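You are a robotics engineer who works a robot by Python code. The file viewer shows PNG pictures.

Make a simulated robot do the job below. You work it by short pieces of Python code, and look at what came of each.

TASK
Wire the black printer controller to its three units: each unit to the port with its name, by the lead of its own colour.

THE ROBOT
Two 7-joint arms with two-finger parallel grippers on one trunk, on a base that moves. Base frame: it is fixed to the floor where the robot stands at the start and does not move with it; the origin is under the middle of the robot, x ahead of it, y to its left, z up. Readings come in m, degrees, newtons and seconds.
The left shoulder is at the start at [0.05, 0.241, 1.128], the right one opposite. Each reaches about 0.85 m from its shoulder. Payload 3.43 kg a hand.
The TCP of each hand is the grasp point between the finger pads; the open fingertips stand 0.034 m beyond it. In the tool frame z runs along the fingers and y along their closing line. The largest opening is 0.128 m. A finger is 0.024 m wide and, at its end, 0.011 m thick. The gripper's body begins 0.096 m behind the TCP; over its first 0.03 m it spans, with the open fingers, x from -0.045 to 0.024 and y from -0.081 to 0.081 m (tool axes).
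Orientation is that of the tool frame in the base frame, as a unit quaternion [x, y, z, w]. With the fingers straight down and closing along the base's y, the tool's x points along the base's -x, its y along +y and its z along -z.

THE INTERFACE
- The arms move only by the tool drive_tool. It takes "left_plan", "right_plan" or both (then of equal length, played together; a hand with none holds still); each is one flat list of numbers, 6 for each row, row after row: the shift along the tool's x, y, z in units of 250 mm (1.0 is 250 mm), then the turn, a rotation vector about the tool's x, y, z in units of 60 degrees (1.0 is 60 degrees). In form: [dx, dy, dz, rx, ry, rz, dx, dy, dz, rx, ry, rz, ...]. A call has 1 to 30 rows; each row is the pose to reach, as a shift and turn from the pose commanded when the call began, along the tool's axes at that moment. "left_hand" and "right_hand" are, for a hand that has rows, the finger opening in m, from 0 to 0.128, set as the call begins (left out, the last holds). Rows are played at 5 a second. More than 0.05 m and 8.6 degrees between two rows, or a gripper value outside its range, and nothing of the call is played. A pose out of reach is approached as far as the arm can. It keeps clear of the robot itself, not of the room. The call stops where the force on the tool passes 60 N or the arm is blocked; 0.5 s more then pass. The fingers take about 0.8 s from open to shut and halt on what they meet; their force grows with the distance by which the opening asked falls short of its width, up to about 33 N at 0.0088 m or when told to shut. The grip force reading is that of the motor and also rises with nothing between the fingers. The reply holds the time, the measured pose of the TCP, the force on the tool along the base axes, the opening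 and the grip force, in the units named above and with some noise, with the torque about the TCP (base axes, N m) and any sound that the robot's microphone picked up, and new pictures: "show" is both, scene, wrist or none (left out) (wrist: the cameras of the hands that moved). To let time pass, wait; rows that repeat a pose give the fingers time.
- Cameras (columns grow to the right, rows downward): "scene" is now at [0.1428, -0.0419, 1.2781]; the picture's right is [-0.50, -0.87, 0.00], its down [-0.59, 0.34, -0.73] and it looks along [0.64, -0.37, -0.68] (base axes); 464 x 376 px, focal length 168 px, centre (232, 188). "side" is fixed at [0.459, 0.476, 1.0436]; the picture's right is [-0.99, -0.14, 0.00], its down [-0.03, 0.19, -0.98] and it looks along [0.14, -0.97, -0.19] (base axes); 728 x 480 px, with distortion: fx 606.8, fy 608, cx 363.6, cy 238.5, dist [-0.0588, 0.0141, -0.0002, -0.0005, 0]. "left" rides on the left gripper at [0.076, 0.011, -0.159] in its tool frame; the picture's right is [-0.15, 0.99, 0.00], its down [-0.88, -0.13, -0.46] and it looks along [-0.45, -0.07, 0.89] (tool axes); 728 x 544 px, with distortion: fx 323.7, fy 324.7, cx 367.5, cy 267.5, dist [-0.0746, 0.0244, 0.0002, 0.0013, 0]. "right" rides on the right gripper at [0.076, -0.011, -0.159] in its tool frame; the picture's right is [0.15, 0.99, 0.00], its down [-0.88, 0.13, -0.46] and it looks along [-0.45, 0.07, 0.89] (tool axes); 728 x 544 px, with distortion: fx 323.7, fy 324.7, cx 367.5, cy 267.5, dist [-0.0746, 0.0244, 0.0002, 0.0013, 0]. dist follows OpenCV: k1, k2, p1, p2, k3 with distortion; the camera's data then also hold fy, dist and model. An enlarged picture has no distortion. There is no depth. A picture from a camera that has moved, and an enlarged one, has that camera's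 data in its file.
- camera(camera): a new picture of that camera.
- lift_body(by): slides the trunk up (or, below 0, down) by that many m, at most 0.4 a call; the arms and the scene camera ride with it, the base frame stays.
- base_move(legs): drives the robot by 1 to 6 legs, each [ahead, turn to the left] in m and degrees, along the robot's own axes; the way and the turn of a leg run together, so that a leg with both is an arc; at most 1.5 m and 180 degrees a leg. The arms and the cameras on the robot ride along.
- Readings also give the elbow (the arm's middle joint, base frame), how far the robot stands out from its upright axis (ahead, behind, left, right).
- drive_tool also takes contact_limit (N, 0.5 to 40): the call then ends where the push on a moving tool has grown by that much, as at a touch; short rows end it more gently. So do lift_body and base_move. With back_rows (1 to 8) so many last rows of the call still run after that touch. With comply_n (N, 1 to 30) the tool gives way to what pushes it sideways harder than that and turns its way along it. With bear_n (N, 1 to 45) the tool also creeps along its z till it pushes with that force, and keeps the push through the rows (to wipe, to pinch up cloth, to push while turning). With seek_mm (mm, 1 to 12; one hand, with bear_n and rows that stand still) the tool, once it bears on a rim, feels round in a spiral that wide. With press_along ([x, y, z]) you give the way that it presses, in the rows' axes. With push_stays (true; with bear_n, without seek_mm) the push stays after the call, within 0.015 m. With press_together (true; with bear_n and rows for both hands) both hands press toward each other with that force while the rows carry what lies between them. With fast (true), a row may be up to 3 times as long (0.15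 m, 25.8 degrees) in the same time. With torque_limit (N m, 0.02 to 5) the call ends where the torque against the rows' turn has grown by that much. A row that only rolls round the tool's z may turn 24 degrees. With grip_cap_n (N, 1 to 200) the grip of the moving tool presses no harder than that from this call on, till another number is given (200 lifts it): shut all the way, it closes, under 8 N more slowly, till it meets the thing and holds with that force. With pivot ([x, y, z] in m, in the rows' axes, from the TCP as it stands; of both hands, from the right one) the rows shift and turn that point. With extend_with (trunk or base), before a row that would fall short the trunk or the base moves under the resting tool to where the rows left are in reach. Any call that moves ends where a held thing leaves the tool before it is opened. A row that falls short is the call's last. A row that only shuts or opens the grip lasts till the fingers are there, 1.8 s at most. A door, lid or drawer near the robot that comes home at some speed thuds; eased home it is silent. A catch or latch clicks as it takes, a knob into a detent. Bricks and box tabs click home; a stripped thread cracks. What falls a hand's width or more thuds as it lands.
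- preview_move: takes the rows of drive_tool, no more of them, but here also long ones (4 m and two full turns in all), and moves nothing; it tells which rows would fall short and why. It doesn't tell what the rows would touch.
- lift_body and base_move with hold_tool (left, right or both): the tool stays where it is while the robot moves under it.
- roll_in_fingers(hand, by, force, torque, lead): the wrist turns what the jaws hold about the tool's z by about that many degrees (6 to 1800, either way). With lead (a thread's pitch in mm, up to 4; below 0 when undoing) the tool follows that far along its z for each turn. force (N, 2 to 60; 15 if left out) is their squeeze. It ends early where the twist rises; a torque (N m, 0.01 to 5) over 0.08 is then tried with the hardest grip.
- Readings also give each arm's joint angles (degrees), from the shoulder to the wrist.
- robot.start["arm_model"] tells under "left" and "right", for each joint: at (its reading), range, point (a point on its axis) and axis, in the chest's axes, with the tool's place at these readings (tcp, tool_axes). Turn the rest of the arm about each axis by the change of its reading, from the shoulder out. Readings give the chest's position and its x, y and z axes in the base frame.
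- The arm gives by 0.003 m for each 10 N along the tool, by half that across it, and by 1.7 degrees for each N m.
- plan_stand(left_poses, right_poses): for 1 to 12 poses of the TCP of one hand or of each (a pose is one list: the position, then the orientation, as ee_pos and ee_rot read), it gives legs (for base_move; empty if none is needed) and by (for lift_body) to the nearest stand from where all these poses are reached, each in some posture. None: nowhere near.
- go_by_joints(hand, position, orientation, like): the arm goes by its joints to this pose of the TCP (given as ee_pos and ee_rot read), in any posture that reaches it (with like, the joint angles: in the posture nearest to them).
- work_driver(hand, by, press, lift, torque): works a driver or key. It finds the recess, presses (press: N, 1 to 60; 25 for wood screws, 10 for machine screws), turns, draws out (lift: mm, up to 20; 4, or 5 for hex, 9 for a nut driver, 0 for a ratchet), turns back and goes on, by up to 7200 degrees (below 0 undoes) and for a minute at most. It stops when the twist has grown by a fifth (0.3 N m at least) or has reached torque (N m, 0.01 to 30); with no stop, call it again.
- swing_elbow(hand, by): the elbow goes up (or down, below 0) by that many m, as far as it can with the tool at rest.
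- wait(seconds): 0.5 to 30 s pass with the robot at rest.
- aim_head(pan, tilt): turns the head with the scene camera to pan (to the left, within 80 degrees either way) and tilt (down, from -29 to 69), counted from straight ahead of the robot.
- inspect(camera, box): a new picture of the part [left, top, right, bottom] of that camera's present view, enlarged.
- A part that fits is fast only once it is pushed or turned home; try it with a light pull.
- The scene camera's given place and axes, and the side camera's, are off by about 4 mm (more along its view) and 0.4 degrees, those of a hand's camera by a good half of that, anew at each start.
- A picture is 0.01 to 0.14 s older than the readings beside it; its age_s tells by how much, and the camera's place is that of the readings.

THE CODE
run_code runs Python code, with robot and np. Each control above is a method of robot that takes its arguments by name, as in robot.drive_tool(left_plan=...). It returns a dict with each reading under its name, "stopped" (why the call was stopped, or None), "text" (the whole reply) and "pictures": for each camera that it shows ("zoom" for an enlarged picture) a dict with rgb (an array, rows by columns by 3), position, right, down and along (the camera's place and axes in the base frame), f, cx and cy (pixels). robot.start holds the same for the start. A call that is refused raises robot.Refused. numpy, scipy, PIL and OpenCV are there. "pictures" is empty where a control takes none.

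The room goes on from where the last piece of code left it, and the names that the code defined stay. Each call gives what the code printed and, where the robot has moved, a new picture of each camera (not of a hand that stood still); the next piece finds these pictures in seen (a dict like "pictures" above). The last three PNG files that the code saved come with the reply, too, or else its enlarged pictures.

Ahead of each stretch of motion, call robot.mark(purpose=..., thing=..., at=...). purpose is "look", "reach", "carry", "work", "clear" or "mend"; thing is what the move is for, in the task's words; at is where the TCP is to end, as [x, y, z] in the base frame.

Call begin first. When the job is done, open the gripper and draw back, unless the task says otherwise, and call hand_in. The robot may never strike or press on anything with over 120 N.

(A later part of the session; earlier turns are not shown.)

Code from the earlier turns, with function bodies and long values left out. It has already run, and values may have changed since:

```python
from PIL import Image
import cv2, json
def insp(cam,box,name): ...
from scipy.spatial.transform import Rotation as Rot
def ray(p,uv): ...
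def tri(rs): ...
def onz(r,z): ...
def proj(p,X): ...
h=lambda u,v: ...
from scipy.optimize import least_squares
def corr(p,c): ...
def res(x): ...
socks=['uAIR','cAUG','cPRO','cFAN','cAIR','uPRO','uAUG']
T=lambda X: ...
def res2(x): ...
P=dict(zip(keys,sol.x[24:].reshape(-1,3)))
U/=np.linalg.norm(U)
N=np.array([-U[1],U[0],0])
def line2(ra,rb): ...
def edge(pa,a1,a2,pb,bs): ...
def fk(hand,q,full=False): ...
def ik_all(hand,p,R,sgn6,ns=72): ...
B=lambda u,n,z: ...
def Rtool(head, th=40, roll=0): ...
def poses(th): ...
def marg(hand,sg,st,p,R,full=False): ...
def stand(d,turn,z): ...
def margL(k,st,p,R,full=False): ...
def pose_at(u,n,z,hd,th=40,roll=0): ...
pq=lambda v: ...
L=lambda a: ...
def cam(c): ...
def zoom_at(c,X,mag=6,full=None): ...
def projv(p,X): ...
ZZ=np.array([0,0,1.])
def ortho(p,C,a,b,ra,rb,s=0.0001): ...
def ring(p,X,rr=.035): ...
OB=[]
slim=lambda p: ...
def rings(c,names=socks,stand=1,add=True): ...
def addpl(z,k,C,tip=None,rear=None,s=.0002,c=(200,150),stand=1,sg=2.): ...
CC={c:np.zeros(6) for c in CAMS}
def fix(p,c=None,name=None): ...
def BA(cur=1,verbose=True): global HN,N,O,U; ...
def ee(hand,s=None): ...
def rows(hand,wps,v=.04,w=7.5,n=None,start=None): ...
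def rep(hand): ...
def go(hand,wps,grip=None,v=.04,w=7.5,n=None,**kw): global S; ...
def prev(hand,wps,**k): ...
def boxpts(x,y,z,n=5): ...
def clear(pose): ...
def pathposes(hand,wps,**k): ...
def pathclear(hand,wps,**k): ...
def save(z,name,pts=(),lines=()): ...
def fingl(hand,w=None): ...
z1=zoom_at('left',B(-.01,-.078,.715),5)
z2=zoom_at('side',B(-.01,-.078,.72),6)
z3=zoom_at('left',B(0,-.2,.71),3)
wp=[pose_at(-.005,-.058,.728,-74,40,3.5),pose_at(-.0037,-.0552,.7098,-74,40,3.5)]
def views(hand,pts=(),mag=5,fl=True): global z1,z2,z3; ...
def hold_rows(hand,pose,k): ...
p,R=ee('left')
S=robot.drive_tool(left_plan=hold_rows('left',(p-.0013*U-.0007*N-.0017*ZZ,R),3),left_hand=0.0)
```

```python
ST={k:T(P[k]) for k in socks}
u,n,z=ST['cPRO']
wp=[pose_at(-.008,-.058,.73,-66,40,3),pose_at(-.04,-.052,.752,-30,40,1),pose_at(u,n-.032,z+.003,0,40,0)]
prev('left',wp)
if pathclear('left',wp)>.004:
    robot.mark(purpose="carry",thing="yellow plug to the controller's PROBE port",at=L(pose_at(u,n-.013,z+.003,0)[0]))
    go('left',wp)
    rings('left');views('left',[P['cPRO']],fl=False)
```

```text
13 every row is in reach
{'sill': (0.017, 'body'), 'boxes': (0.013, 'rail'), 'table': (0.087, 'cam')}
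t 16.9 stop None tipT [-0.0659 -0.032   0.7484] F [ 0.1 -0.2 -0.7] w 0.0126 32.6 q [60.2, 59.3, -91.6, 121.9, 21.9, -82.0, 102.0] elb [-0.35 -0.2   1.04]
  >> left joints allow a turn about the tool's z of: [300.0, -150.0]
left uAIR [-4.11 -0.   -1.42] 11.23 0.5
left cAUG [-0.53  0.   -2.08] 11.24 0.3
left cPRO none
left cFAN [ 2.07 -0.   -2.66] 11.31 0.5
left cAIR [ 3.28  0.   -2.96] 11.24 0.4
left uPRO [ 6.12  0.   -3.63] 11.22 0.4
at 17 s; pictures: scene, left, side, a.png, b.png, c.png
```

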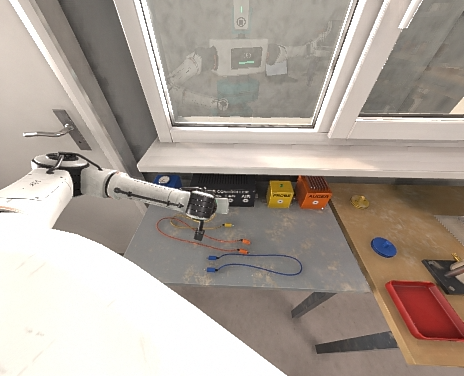

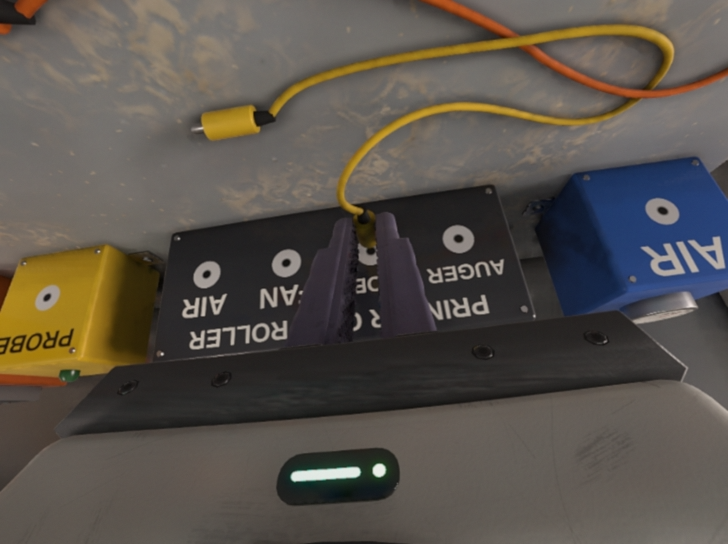

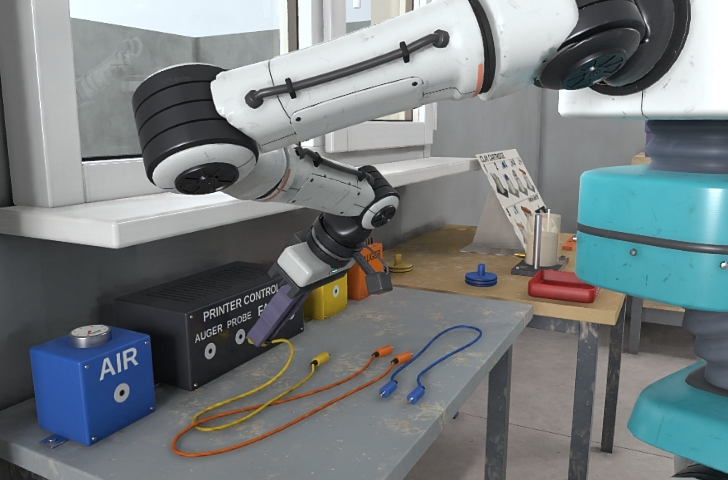

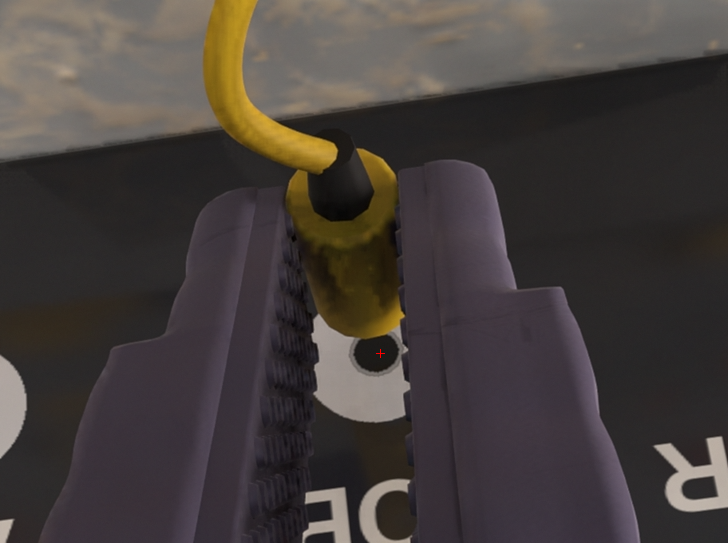

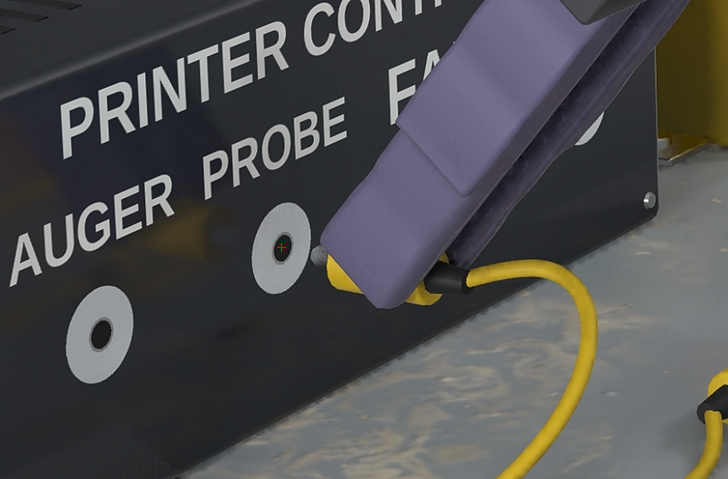

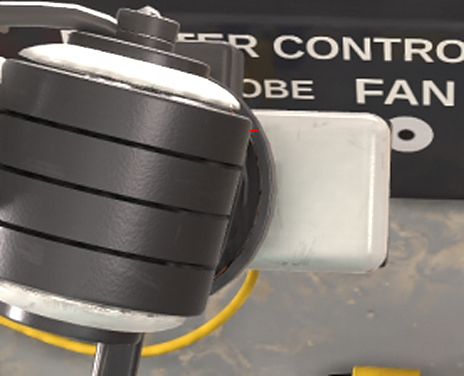

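```python
BA(verbose=False);ST={k:T(P[k]) for k in socks};print(ST,CC)
def pdir(yaw,pit):
    y,p_=np.radians([yaw,pit]);return np.cos(p_)*(np.cos(y)*N-np.sin(y)*U)+np.sin(p_)*ZZ
def circ(c,a,s,r,n=72):
    e1=np.cross(a,ZZ);e1/=np.linalg.norm(e1);e2=np.cross(a,e1);t=np.linspace(0,2*np.pi,n)[:,None]
    return c+s*a+r*(np.cos(t)*e1+np.sin(t)*e2)
PM={'front':(.013,.007),'back':(-.012,.007),'base':(-.013,.0042),'end':(-.023,.0028),'pin':(.0195,.0025)}
def plugl(c,a):return [circ(c,a,*v) for v in PM.values()]+[np.array([c+.013*a,c+.022*a])]
def pviews(hand,c,a,sock,third='scene'):
    global z1,z2,z3
    z1=zoom_at(hand,c+.005*a,9);z2=zoom_at('side',c+.008*a,12)
    for z,nm in((z1,'a'),(z2,'b')):
        z['raw']=z['rgb'];z['rgb']=((z['rgb']/255.)**.7*255).astype('uint8')
        save(z,nm,[P[sock]],plugl(c,a)+[circ(P[sock],N,0,.011)])
p,R=ee('left');c=p+.034*R[:,2]-.003*ZZ
pviews('left',c,N,'cPRO')
```

```text
{'uAIR': array([-0.2769,  0.0012,  0.7448]), 'cAUG': array([-0.1282,  0.0014,  0.7448]), 'cPRO': array([-0.0643,  0.0015,  0.7448]), 'cFAN': array([-0.0005,  0.0016,  0.7448]), 'cAIR': array([0.0635, 0.0017, 0.7448]), 'uPRO': array([0.2074, 0.002 , 0.7448]), 'uAUG': array([0.3514, 0.0018, 0.7448])} {'scene': array([ 0.0013,  0.0017,  0.0005, -0.0058,  0.0003,  0.004 ]), 'side': array([ 0.0002,  0.0009, -0.0001,  0.0043, -0.0044,  0.0051]), 'left': array([ 0.0006,  0.0016,  0.0038, -0.0011, -0.0023, -0.0035]), 'right': array([ 0.0006, -0.0001, -0.0003, -0.0012,  0.0002, -0.0014])}
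at 17 s; pictures: a.png, b.png
```

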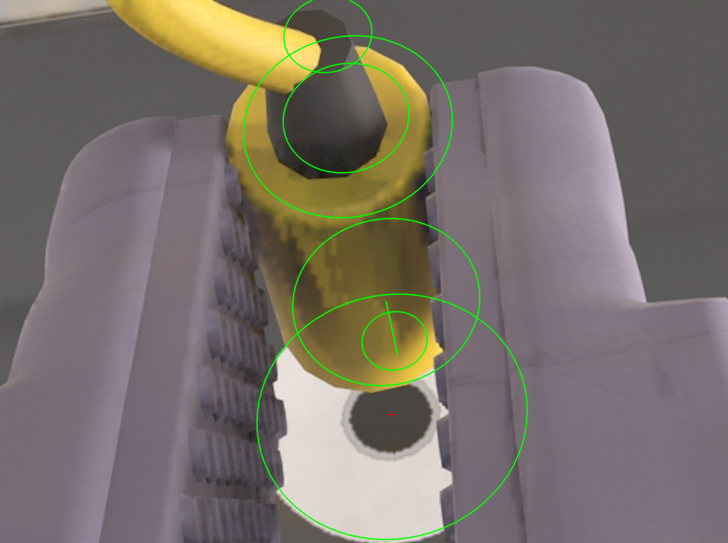

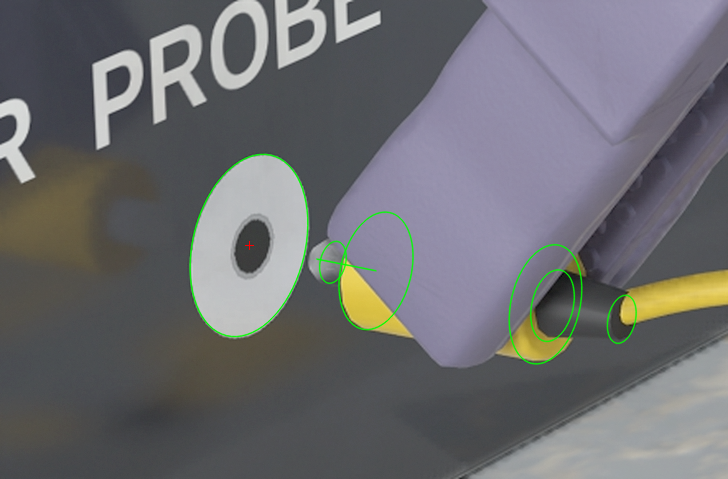

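```python
def fitplug(c0,data,sock=None,y0=0,p0=0):
    # data: list of (zoom, socket uv or None, {part:[points]}, {s:uv})
    def rs(x):
        c=c0+x[:3]*1e-3;a=pdir(*x[3:5]);r=[]
        for z,suv,rim,ctr in data:
            q=fix(z);off=np.zeros(2) if suv is None else np.array(suv)-projv(q,P[sock])[0]
            for k,pts in rim.items():
                cc=(projv(q,circ(c,a,*PM[k],n=120))+off).astype('float32')
                r+=[cv2.pointPolygonTest(cc,(float(u),float(v)),True)/2 for u,v in pts]
            for s,uv in ctr.items():r+=list((projv(q,c+s*a)[0]+off-uv)/3)
        return np.r_[r,x[:3]/5,(x[3]-y0)/3,(x[4]-p0)/10]
    s=least_squares(rs,[0.01,0.01,0.01,y0+.01,p0+.01],jac=lambda x:np.array([(rs(x+.05*e)-rs(x-.05*e))/.1 for e in np.eye(5)]).T)
    c=c0+s.x[:3]*1e-3;a=pdir(*s.x[3:]);print('centre',T(c),'yaw,pitch',s.x[3:].round(1),'rms',np.sqrt(np.mean(s.fun**2)).round(2),'sd',np.sqrt(np.diag(np.linalg.inv(s.jac.T@s.jac))).round(2))
    if sock:print('pin tip - socket (mm)',((T(c+.022*a)-T(P[sock]))*1000).round(2))
    return c,a
c,a=fitplug(c,[(z1,(391,418),{'front':[(305,376),(335,388),(372,392),(405,383),(431,370),(443,349)],'back':[(226,140),(233,108),(250,83),(360,45),(395,54),(420,77),(431,105)],'base':[(281,163),(310,178),(345,177),(375,158),(387,125),(268,135)]},{-.023:(314,42)}),
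 (z2,(252,246),{'front':[(342,290),(350,318)],'back':[(545,362),(572,338),(583,268)]},{.0195:(328,259),-.023:(620,315)})],'cPRO')
print('in tool',R.T@(c-p),R.T@a,np.degrees(np.arctan2((R.T@a)[2],-(R.T@a)[0])))
```

```text
centre [-0.0646 -0.031   0.7449] yaw,pitch [-0.5  0.3] rms 0.98 sd [0.13 0.1  0.09 0.28 0.23]
pin tip - socket (mm) [ -0.06 -10.42   0.27]
in tool [ 0.0015 -0.0013  0.0373] [-0.7703 -0.0124  0.6376] 39.6143418676815
at 17 s; pictures: none, as the robot has not moved
```

```python
def shifts(hand,vs,Rt=None,**kw):
    global S
    p,R=ee(hand);rv=np.zeros(3) if Rt is None else Rot.from_matrix(R.T@Rt).as_rotvec(degrees=True)/60
    S=robot.drive_tool(**{hand+'_plan':L(np.concatenate([np.r_[R.T@v/.25,rv] for v in vs]))},**kw);rep(hand);return S
p,R=ee('left')
robot.mark(purpose="work",thing="press the yellow plug into the controller's PROBE port",at=L(p+.0195*N))
shifts('left',[d*N-.0003*ZZ for d in[.004,.008]+list(np.arange(.0095,.0226,.0015))],contact_limit=15)
views('left',[P['cPRO']],mag=7,fl=False)
```

```text
t 19.4 stop None tipT [-0.0647 -0.0169  0.747 ] F [  0.6 -11.7   2.3] w 0.0126 32.6 q [61.5, 59.4, -91.4, 118.7, 24.3, -78.8, 99.6] elb [-0.35 -0.2   1.05]
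  >> left joints allow a turn about the tool's z of: [300.0, -150.0]
at 19 s; pictures: scene, left, side, a.png, b.png, c.png
```

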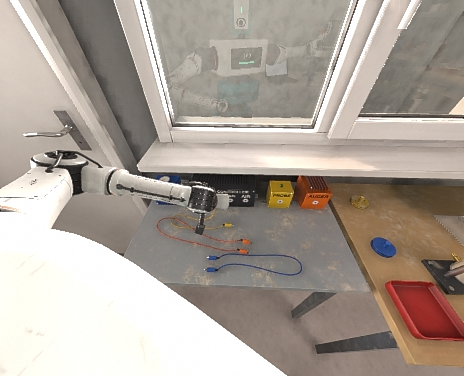

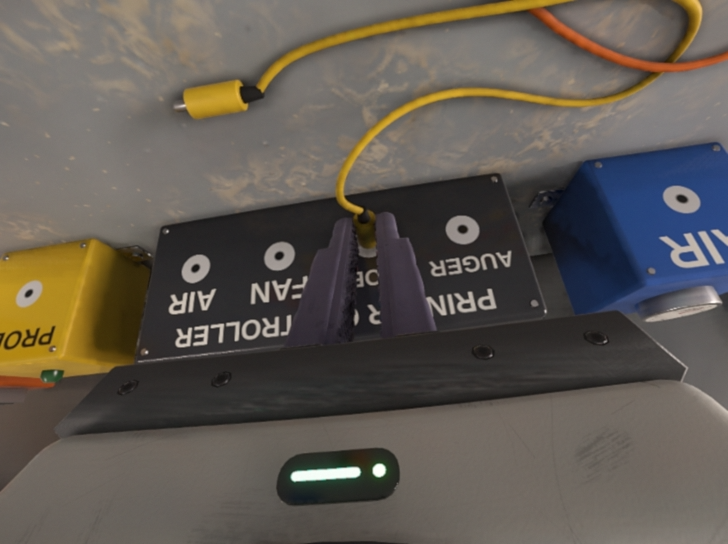

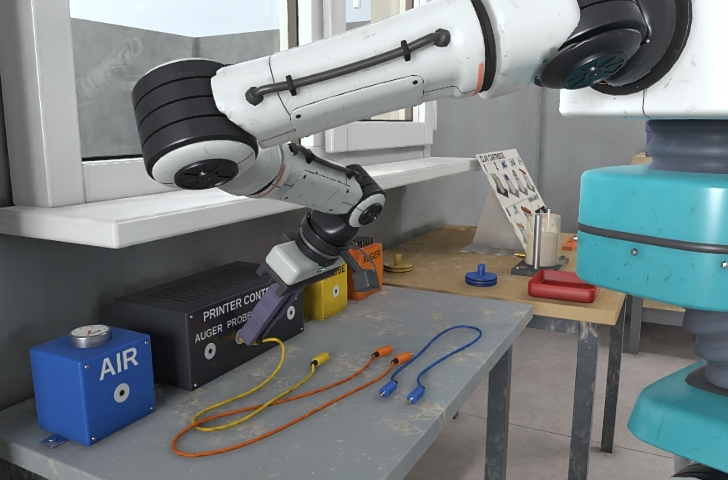

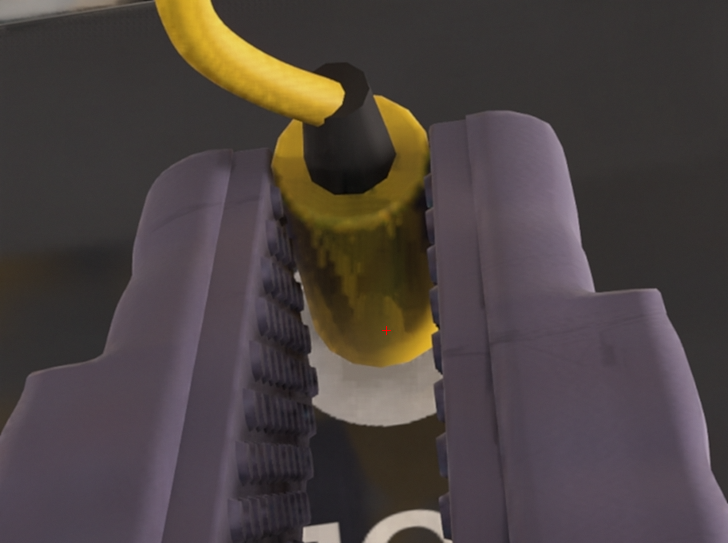

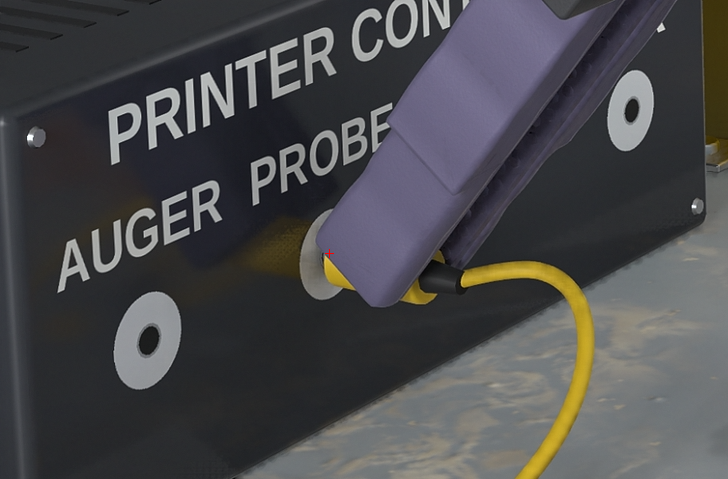

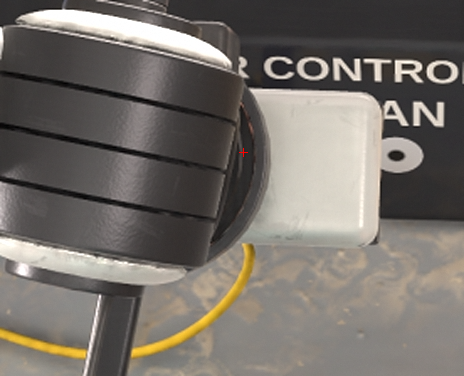

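```python
cT=R.T@(c-p);aT=R.T@a
p,R=ee('left');c=p+R@cT;a=R@aT;print(T(c),np.degrees([-a@U,a[2]]),S['chest position'],S['chest axes'],S['left_ft_torque'])
pviews('left',c,a,'cPRO')
```

```text
[-0.0633 -0.0159  0.7435] [-0.8206 -0.7053] [0.1566, -0.1703, 1.1285] [[0.6812, -0.7321, 0.0009], [0.7321, 0.6812, 0.0005], [-0.001, 0.0003, 1.0]] [0.09, 0.23, -0.03]
at 19 s; pictures: a.png, b.png
```

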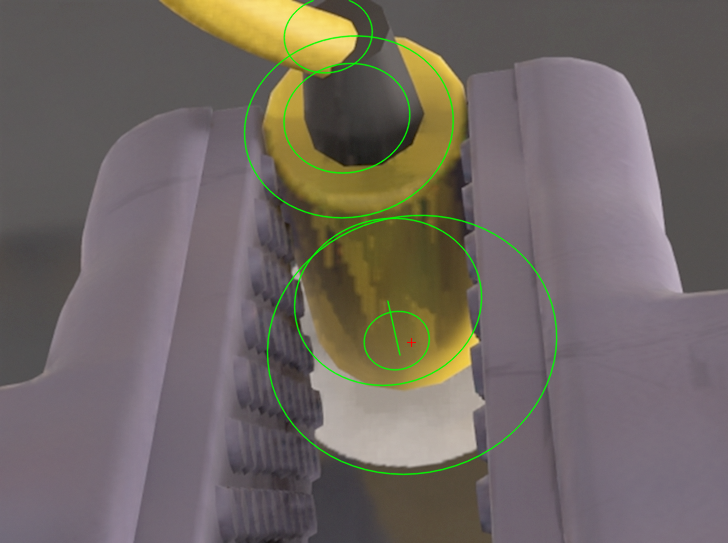

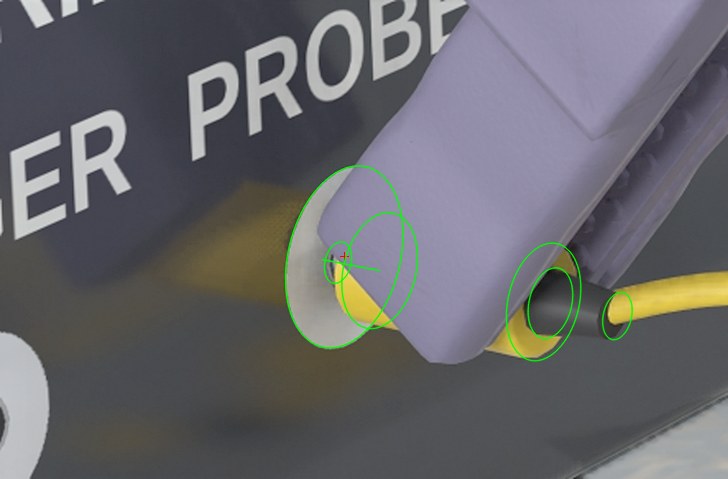

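```python
shifts('left',[d*(N+.1*ZZ) for d in np.arange(.0015,.0091,.0015)],contact_limit=15)
p,R=ee('left');c=p+R@cT;a=R@aT;print(T(c))
views('left',[P['cPRO']],mag=9,fl=False)
```

```text
t 20.8 stop None tipT [-0.0638 -0.0116  0.7487] F [ -0.3 -19.4   3.2] w 0.0126 33.3 q [61.9, 59.3, -90.9, 117.6, 25.9, -78.0, 98.3] elb [-0.35 -0.2   1.05]
  >> left joints allow a turn about the tool's z of: [300.0, -150.0]
  >> heard: snap
[-0.0625 -0.0107  0.7452]
at 21 s; pictures: scene, left, side, a.png, b.png, c.png
```

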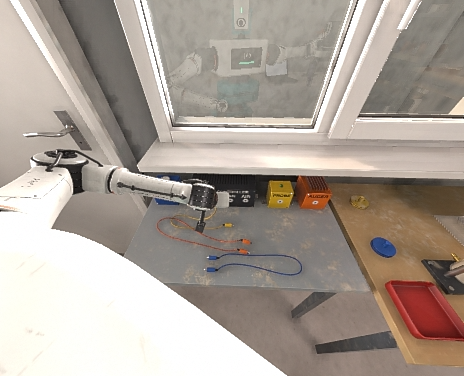

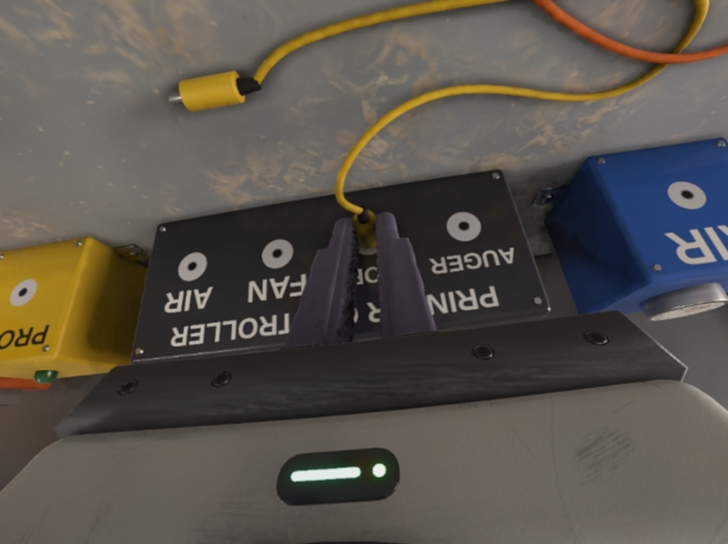

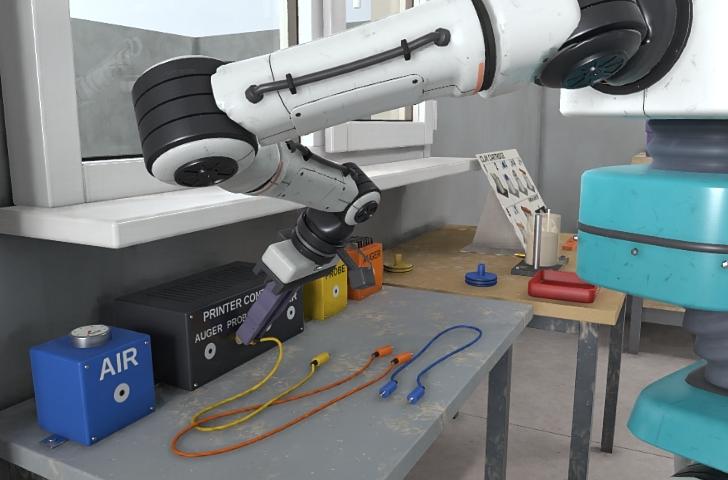

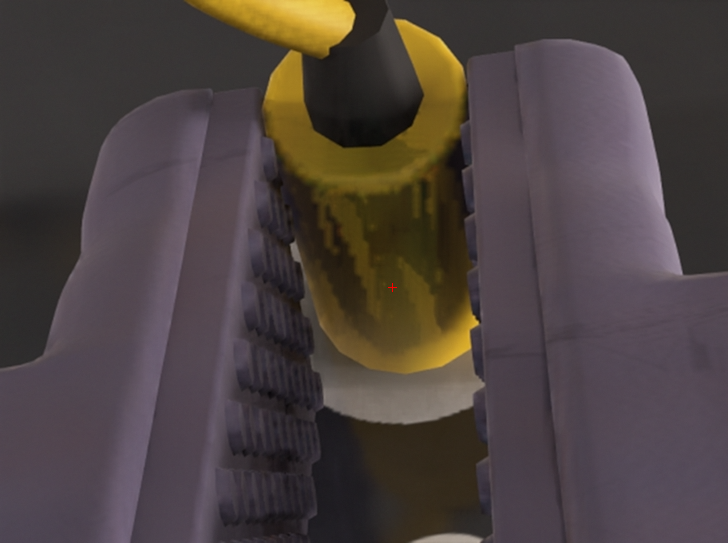

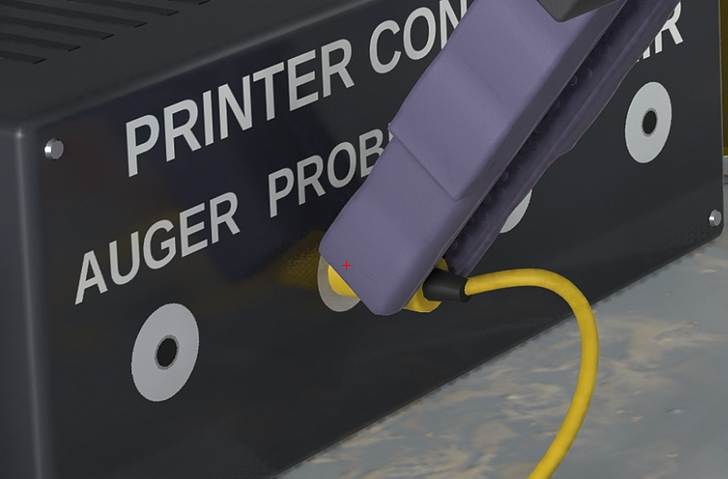

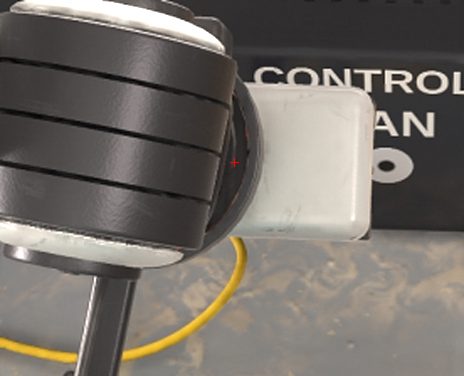

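```python
robot.mark(purpose="work",thing="light pull on the yellow plug in the PROBE port",at=L(p))
shifts('left',[-d*N for d in[.005,.009,.0118,.0118]])
```

```text
t 21.7 stop None tipT [-0.0665 -0.0116  0.7471] F [ 1.6  0.3 -0.8] w 0.0126 32.7 q [61.1, 59.4, -91.1, 118.4, 23.5, -78.7, 99.7] elb [-0.35 -0.2   1.04]
  >> left joints allow a turn about the tool's z of: [300.0, -150.0]
at 22 s; pictures: scene, side
```

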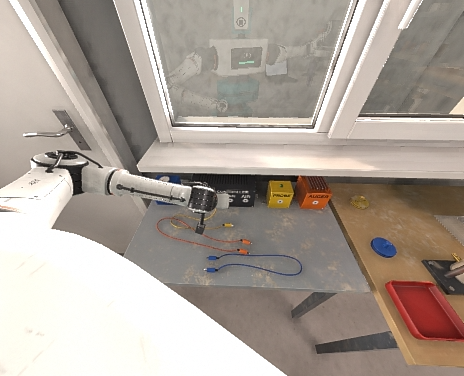

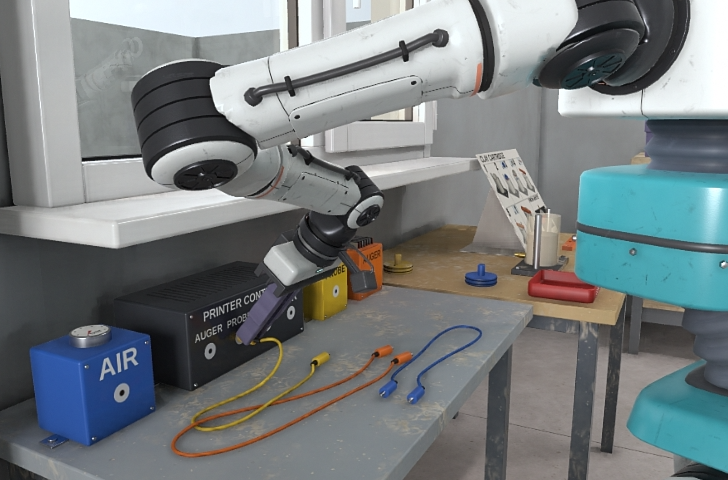

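```python
shifts('left',[-.002*N]);print(S['chest position'])
views('left',[P['cPRO']],mag=9,fl=False)
```

```text
t 22.1 stop None tipT [-0.0665 -0.0116  0.747 ] F [ 2.2  3.2 -2.5] w 0.0126 33.4 q [60.9, 59.4, -91.1, 118.5, 23.1, -78.8, 99.9] elb [-0.35 -0.2   1.04]
  >> left joints allow a turn about the tool's z of: [300.0, -150.0]
[0.1593, -0.1704, 1.1278]
at 22 s; pictures: scene, side, a.png, b.png, c.png
```

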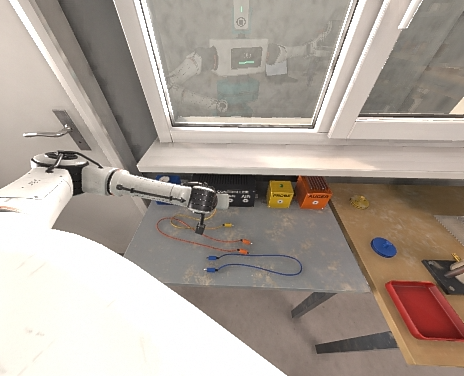

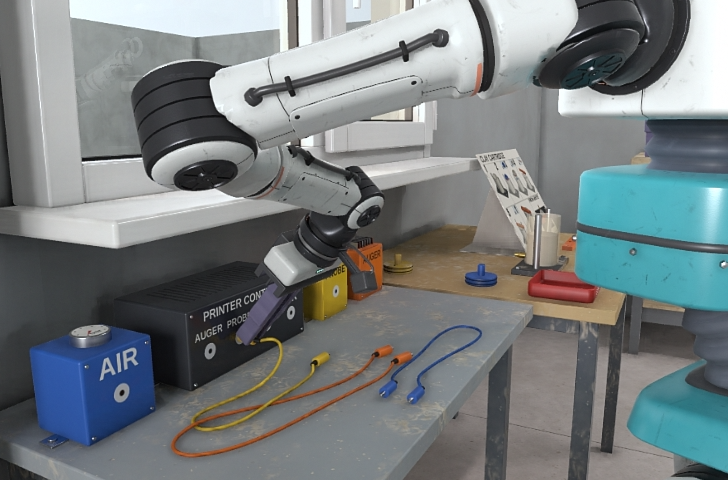

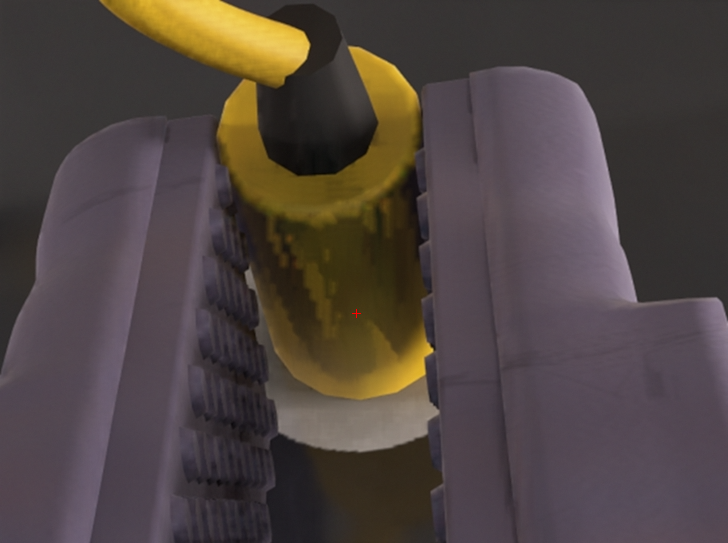

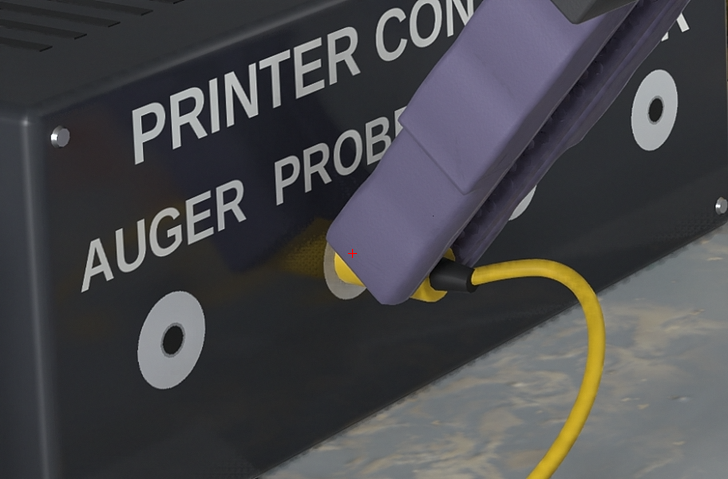

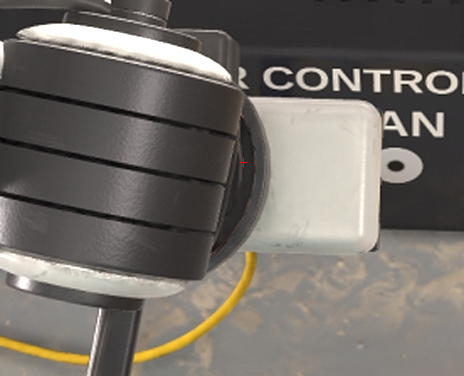

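```python
HUE={'y':(19,35),'o':(3,17),'b':(100,125)}
def findplug(c,col,u,n,hd,name=None):
    f=cam(c);X=B(u,n,.707);d=np.linalg.norm(X-f['position'])
    z=zoom_at(c,X,float(np.clip(d/.045*(1 if c!='scene' else 1),2.5,8)),f)
    if z is None:return None
    q=fix(z);hsv=cv2.cvtColor(np.ascontiguousarray(z['rgb']),cv2.COLOR_RGB2HSV)
    m=((hsv[...,0]>=HUE[col][0])&(hsv[...,0]<=HUE[col][1])&(hsv[...,1]>115)&(hsv[...,2]>45)).astype('uint8')
    ppm=z['f']/((X-q['position'])@q['along'])*1e-3;k=int(7*ppm)|1
    mo=cv2.morphologyEx(cv2.morphologyEx(m,cv2.MORPH_CLOSE,np.ones((5,5))),cv2.MORPH_OPEN,cv2.getStructuringElement(cv2.MORPH_ELLIPSE,(k,k)))
    cs,_=cv2.findContours(mo,cv2.RETR_EXTERNAL,cv2.CHAIN_APPROX_NONE)
    if not cs:return None
    uv=projv(q,X)[0];ct=min(cs,key=lambda c_:np.linalg.norm(c_[:,0].mean(0)-uv))[::4,0]+.5
    def hull(x):
        cc=B(x[0]*1e-3,x[1]*1e-3,.707);a=pdir(x[2],0)
        return cv2.convexHull(projv(q,np.vstack([circ(cc,a,.013,.007),circ(cc,a,-.0127,.007)])).astype('float32'))
    def rs(x):
        hh=hull(x);return np.array([cv2.pointPolygonTest(hh,(float(a),float(b)),True)/ppm for a,b in ct])
    t=T(onz(ray(q,ct.mean(0)),.707))
    s=least_squares(rs,[t[0]*1e3,t[1]*1e3,hd],jac=lambda x:np.array([(rs(x+.05*e)-rs(x-.05*e))/.1 for e in np.eye(3)]).T,loss='soft_l1',f_scale=.2)
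    o=(s.x[0]*1e-3,s.x[1]*1e-3,s.x[2]);print(c,col,np.round(o,4),'med err',np.median(np.abs(s.fun)).round(2))
    if name:save(z,name,[],plugl(B(o[0],o[1],.707),pdir(o[2],0)))
    return o
y2=findplug('left','y',-.005,-.097,-91);findplug('scene','y',-.005,-.097,-91)
def grasp_pose(o,hd,roll=0,z=.7093,th=40,back=0.):
    X=B(o[0],o[1],z)-.0075*pdir(o[2],0)+(.007-back)*pdir(hd,0);t=T(X);return pose_at(t[0],t[1],z,hd,th,roll)
g=grasp_pose(y2,-84,2);print(clear(g))
p,R=ee('left')
wp=[(p-.03*R[:,2],R),pose_at(-.03,-.075,.772,-40,40,1),pose_at(-.006,-.102,.745,-78,40,2),grasp_pose(y2,-84,2,z=.728)]
prev('left',wp)
if pathclear('left',wp)>.012:
    robot.mark(purpose="clear",thing="yellow plug in the PROBE port",at=L(wp[0][0]))
    shifts('left',[.0015*N+.001*U],left_hand=.028)
    robot.mark(purpose="reach",thing="second plug of the yellow lead",at=L(g[0]))
    go('left',wp)
    y2=findplug('left','y',*y2,name='a');insp('side',[180,270,380,400],'b')
```

```text
left y [ -0.0027  -0.0955 -91.7821] med err 0.24
scene y [ -0.0047  -0.0959 -91.9327] med err 0.25
{'sill': (0.025, 'wrist'), 'boxes': (0.026, 'rail'), 'table': (0.08, 'cam')}
16 every row is in reach
{'sill': (0.013, 'body'), 'boxes': (0.028, 'rail'), 'table': (0.099, 'cam')}
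t 22.9 stop None tipT [-0.0643 -0.014   0.7483] F [-1.   0.4 -0.2] w 0.0277 0.0 q [60.8, 59.3, -91.0, 118.7, 22.9, -79.2, 100.2] elb [-0.35 -0.2   1.04]
  >> left joints allow a turn about the tool's z of: [300.0, -150.0]
t 26.6 stop None tipT [-0.0028 -0.0937  0.7286] F [-0.6 -0.5 -0.6] w 0.0277 0.1 q [74.8, 73.0, -109.8, 108.6, 96.0, -21.8, -34.9] elb [-0.41 -0.23  1.09]
  >> left joints allow a turn about the tool's z of: [140.0, -230.0]
left y [  0.0082  -0.0969 -91.6423] med err 0.37
b (479, 728, 3) {'position': array([0.459 , 0.476 , 1.0436]), 'right': array([-0.99  , -0.1409,  0.    ]), 'down': array([-0.0266,  0.187 , -0.982 ]), 'along': array([ 0.1383, -0.9722, -0.1888]), 'f': 2189.7, 'cx': 668.4, 'cy': -111.0, 'age_s': 0.102}
at 27 s; pictures: scene, left, side, a.png, b.png
```

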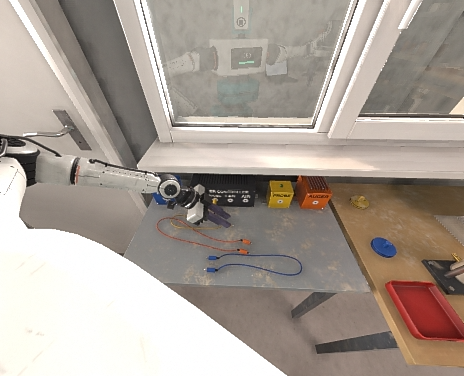

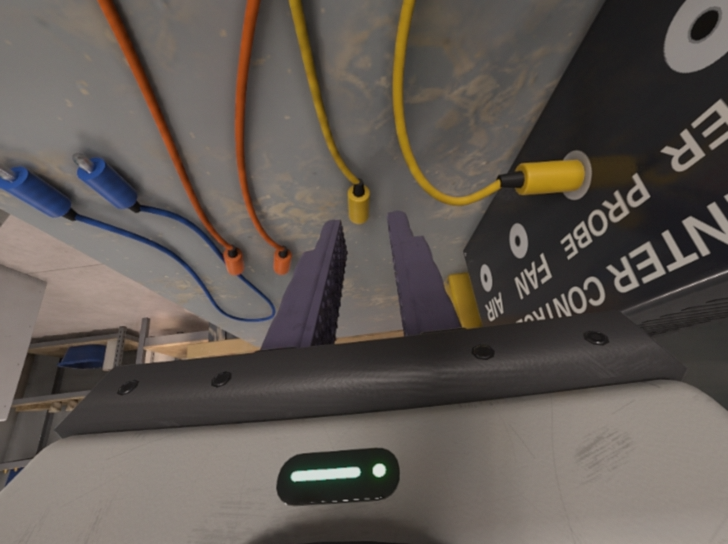

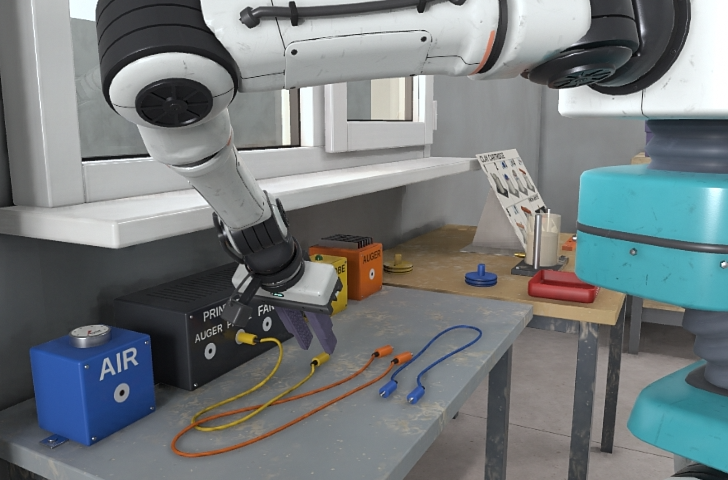

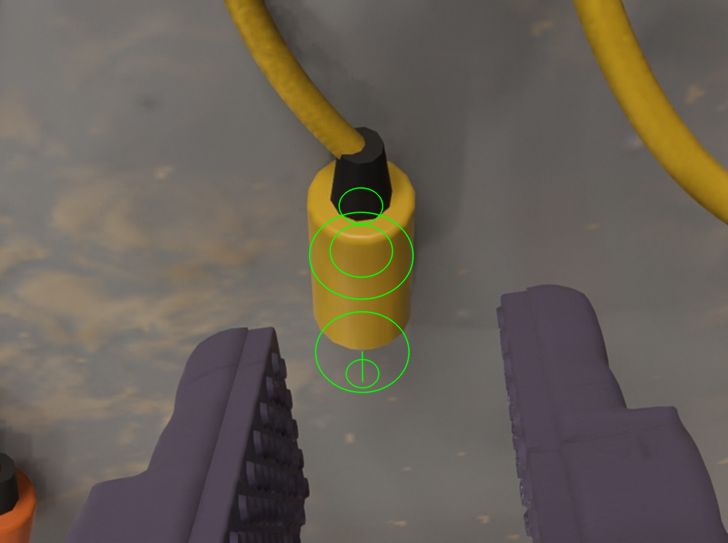

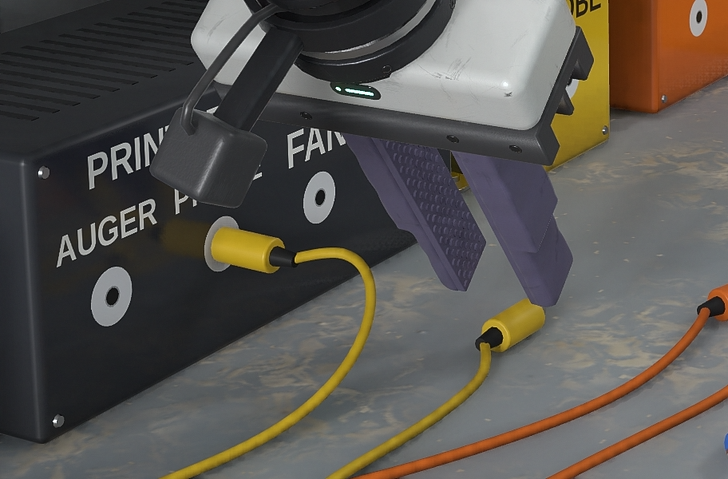

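```python
def pick(hand,g,n=4,via=()):
    global S
    go(hand,list(via)+[g],n=n,contact_limit=5)
    p,R=ee(hand);d=(g[0]+.034*g[1][:,2])-(p+.034*R[:,2]);print('left over mm',(np.array([d@U,d@N,d[2]])*1e3).round(1))
    if S['stopped'] or np.linalg.norm(d)>.003:return False
    shifts(hand,[d*.8],**{hand+'_hand':0.0})
    if S[hand+'_finger_force']<25:shifts(hand,[np.zeros(3)],**{hand+'_hand':0.0})
    return True
y2=(-.0042,-.0965,-91.7)
pick('left',grasp_pose(y2,-84,2))
views('left')
```

```text
t 27.9 stop None tipT [-0.0057 -0.0941  0.7087] F [ 0.9  0.  -0.7] w 0.0277 0.0 q [71.8, 71.7, -109.6, 106.2, 98.7, -19.7, -38.6] elb [-0.4  -0.23  1.09]
  >> left joints allow a turn about the tool's z of: [130.0, -250.0]
left over mm [ 1.  -1.4  0.6]
t 28.5 stop None tipT [-0.0042 -0.096   0.7093] F [0.5 0.4 0.9] w 0.0126 32.7 q [71.8, 71.6, -109.8, 106.3, 98.2, -19.6, -38.0] elb [-0.4  -0.23  1.09]
  >> left joints allow a turn about the tool's z of: [130.0, -240.0]
at 29 s; pictures: scene, left, side, a.png, b.png, c.png
```

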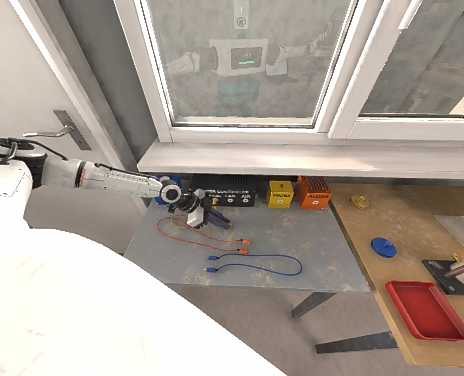

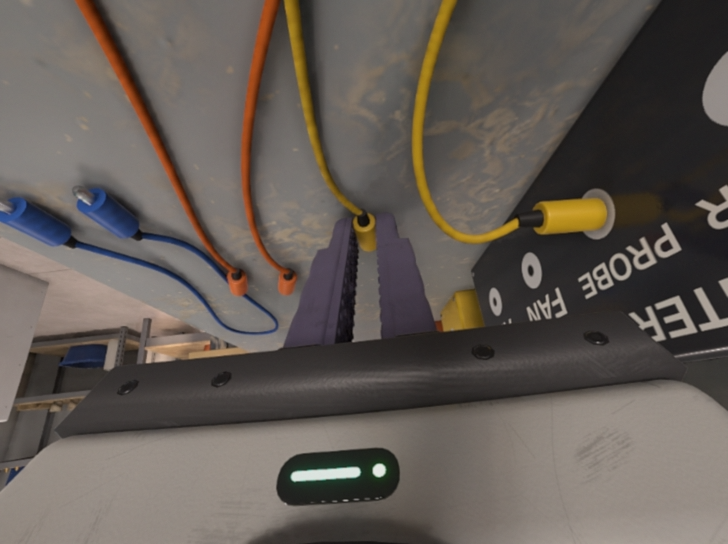

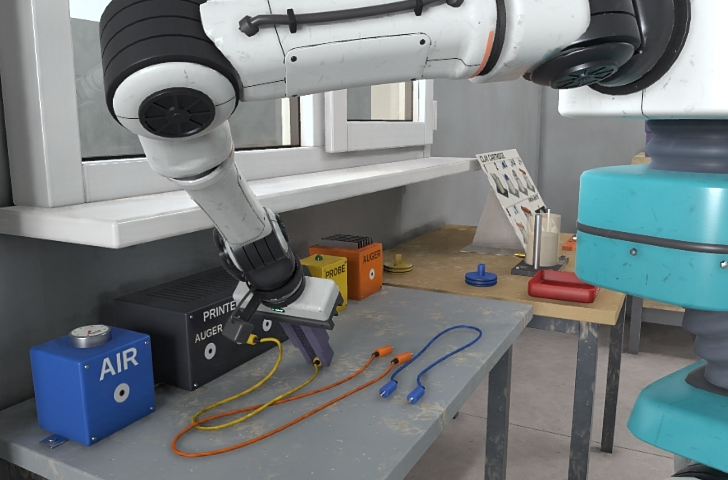

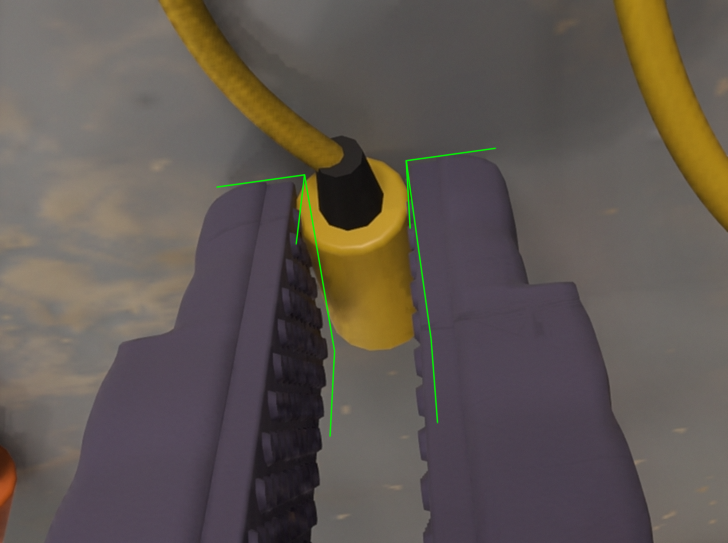

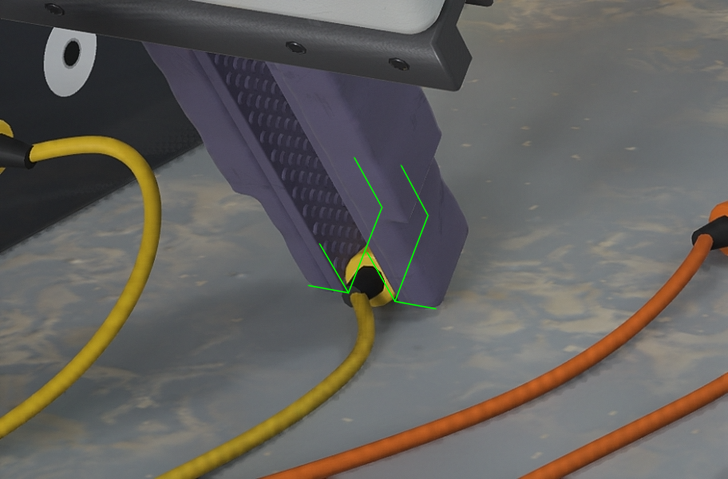

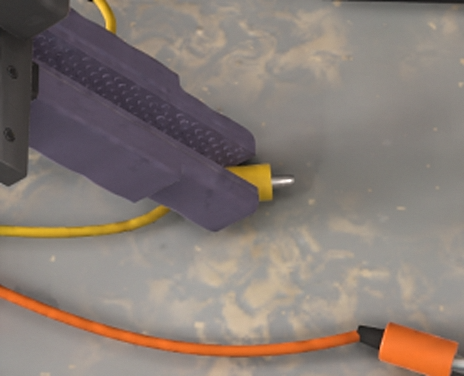

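```python
u,n,z=ST['uPRO']
wp=[pose_at(.01,-.097,.732,-76,40,2),pose_at(.14,-.075,.75,-32,40,0),pose_at(u-.001,n-.031,z+.0025,0,40,0)]
prev('left',wp)
if pathclear('left',wp)>.012:
    robot.mark(purpose="carry",thing="yellow plug to the PROBE unit",at=L(pose_at(u,n-.013,z+.003,0)[0]))
    go('left',wp)
    p,R=ee('left');c=p+R@cT+.0007*ZZ;a=R@aT
    pviews('left',c,a,'uPRO')
    z3=zoom_at('scene',c,8);save(z3,'c')
```

```text
14 every row is in reach
{'sill': (0.022, 'body'), 'boxes': (0.033, 'rail'), 'table': (0.09, 'cam')}
t 31.7 stop None tipT [ 0.2063 -0.0303  0.748 ] F [ 0.2 -0.9 -0.1] w 0.0125 33.1 q [60.4, 8.7, -80.5, 76.4, 20.6, -90.2, 94.4] elb [-0.09 -0.2   0.98]
  >> left joints allow a turn about the tool's z of: [300.0, -120.0]
at 32 s; pictures: scene, left, side, a.png, b.png, c.png
```

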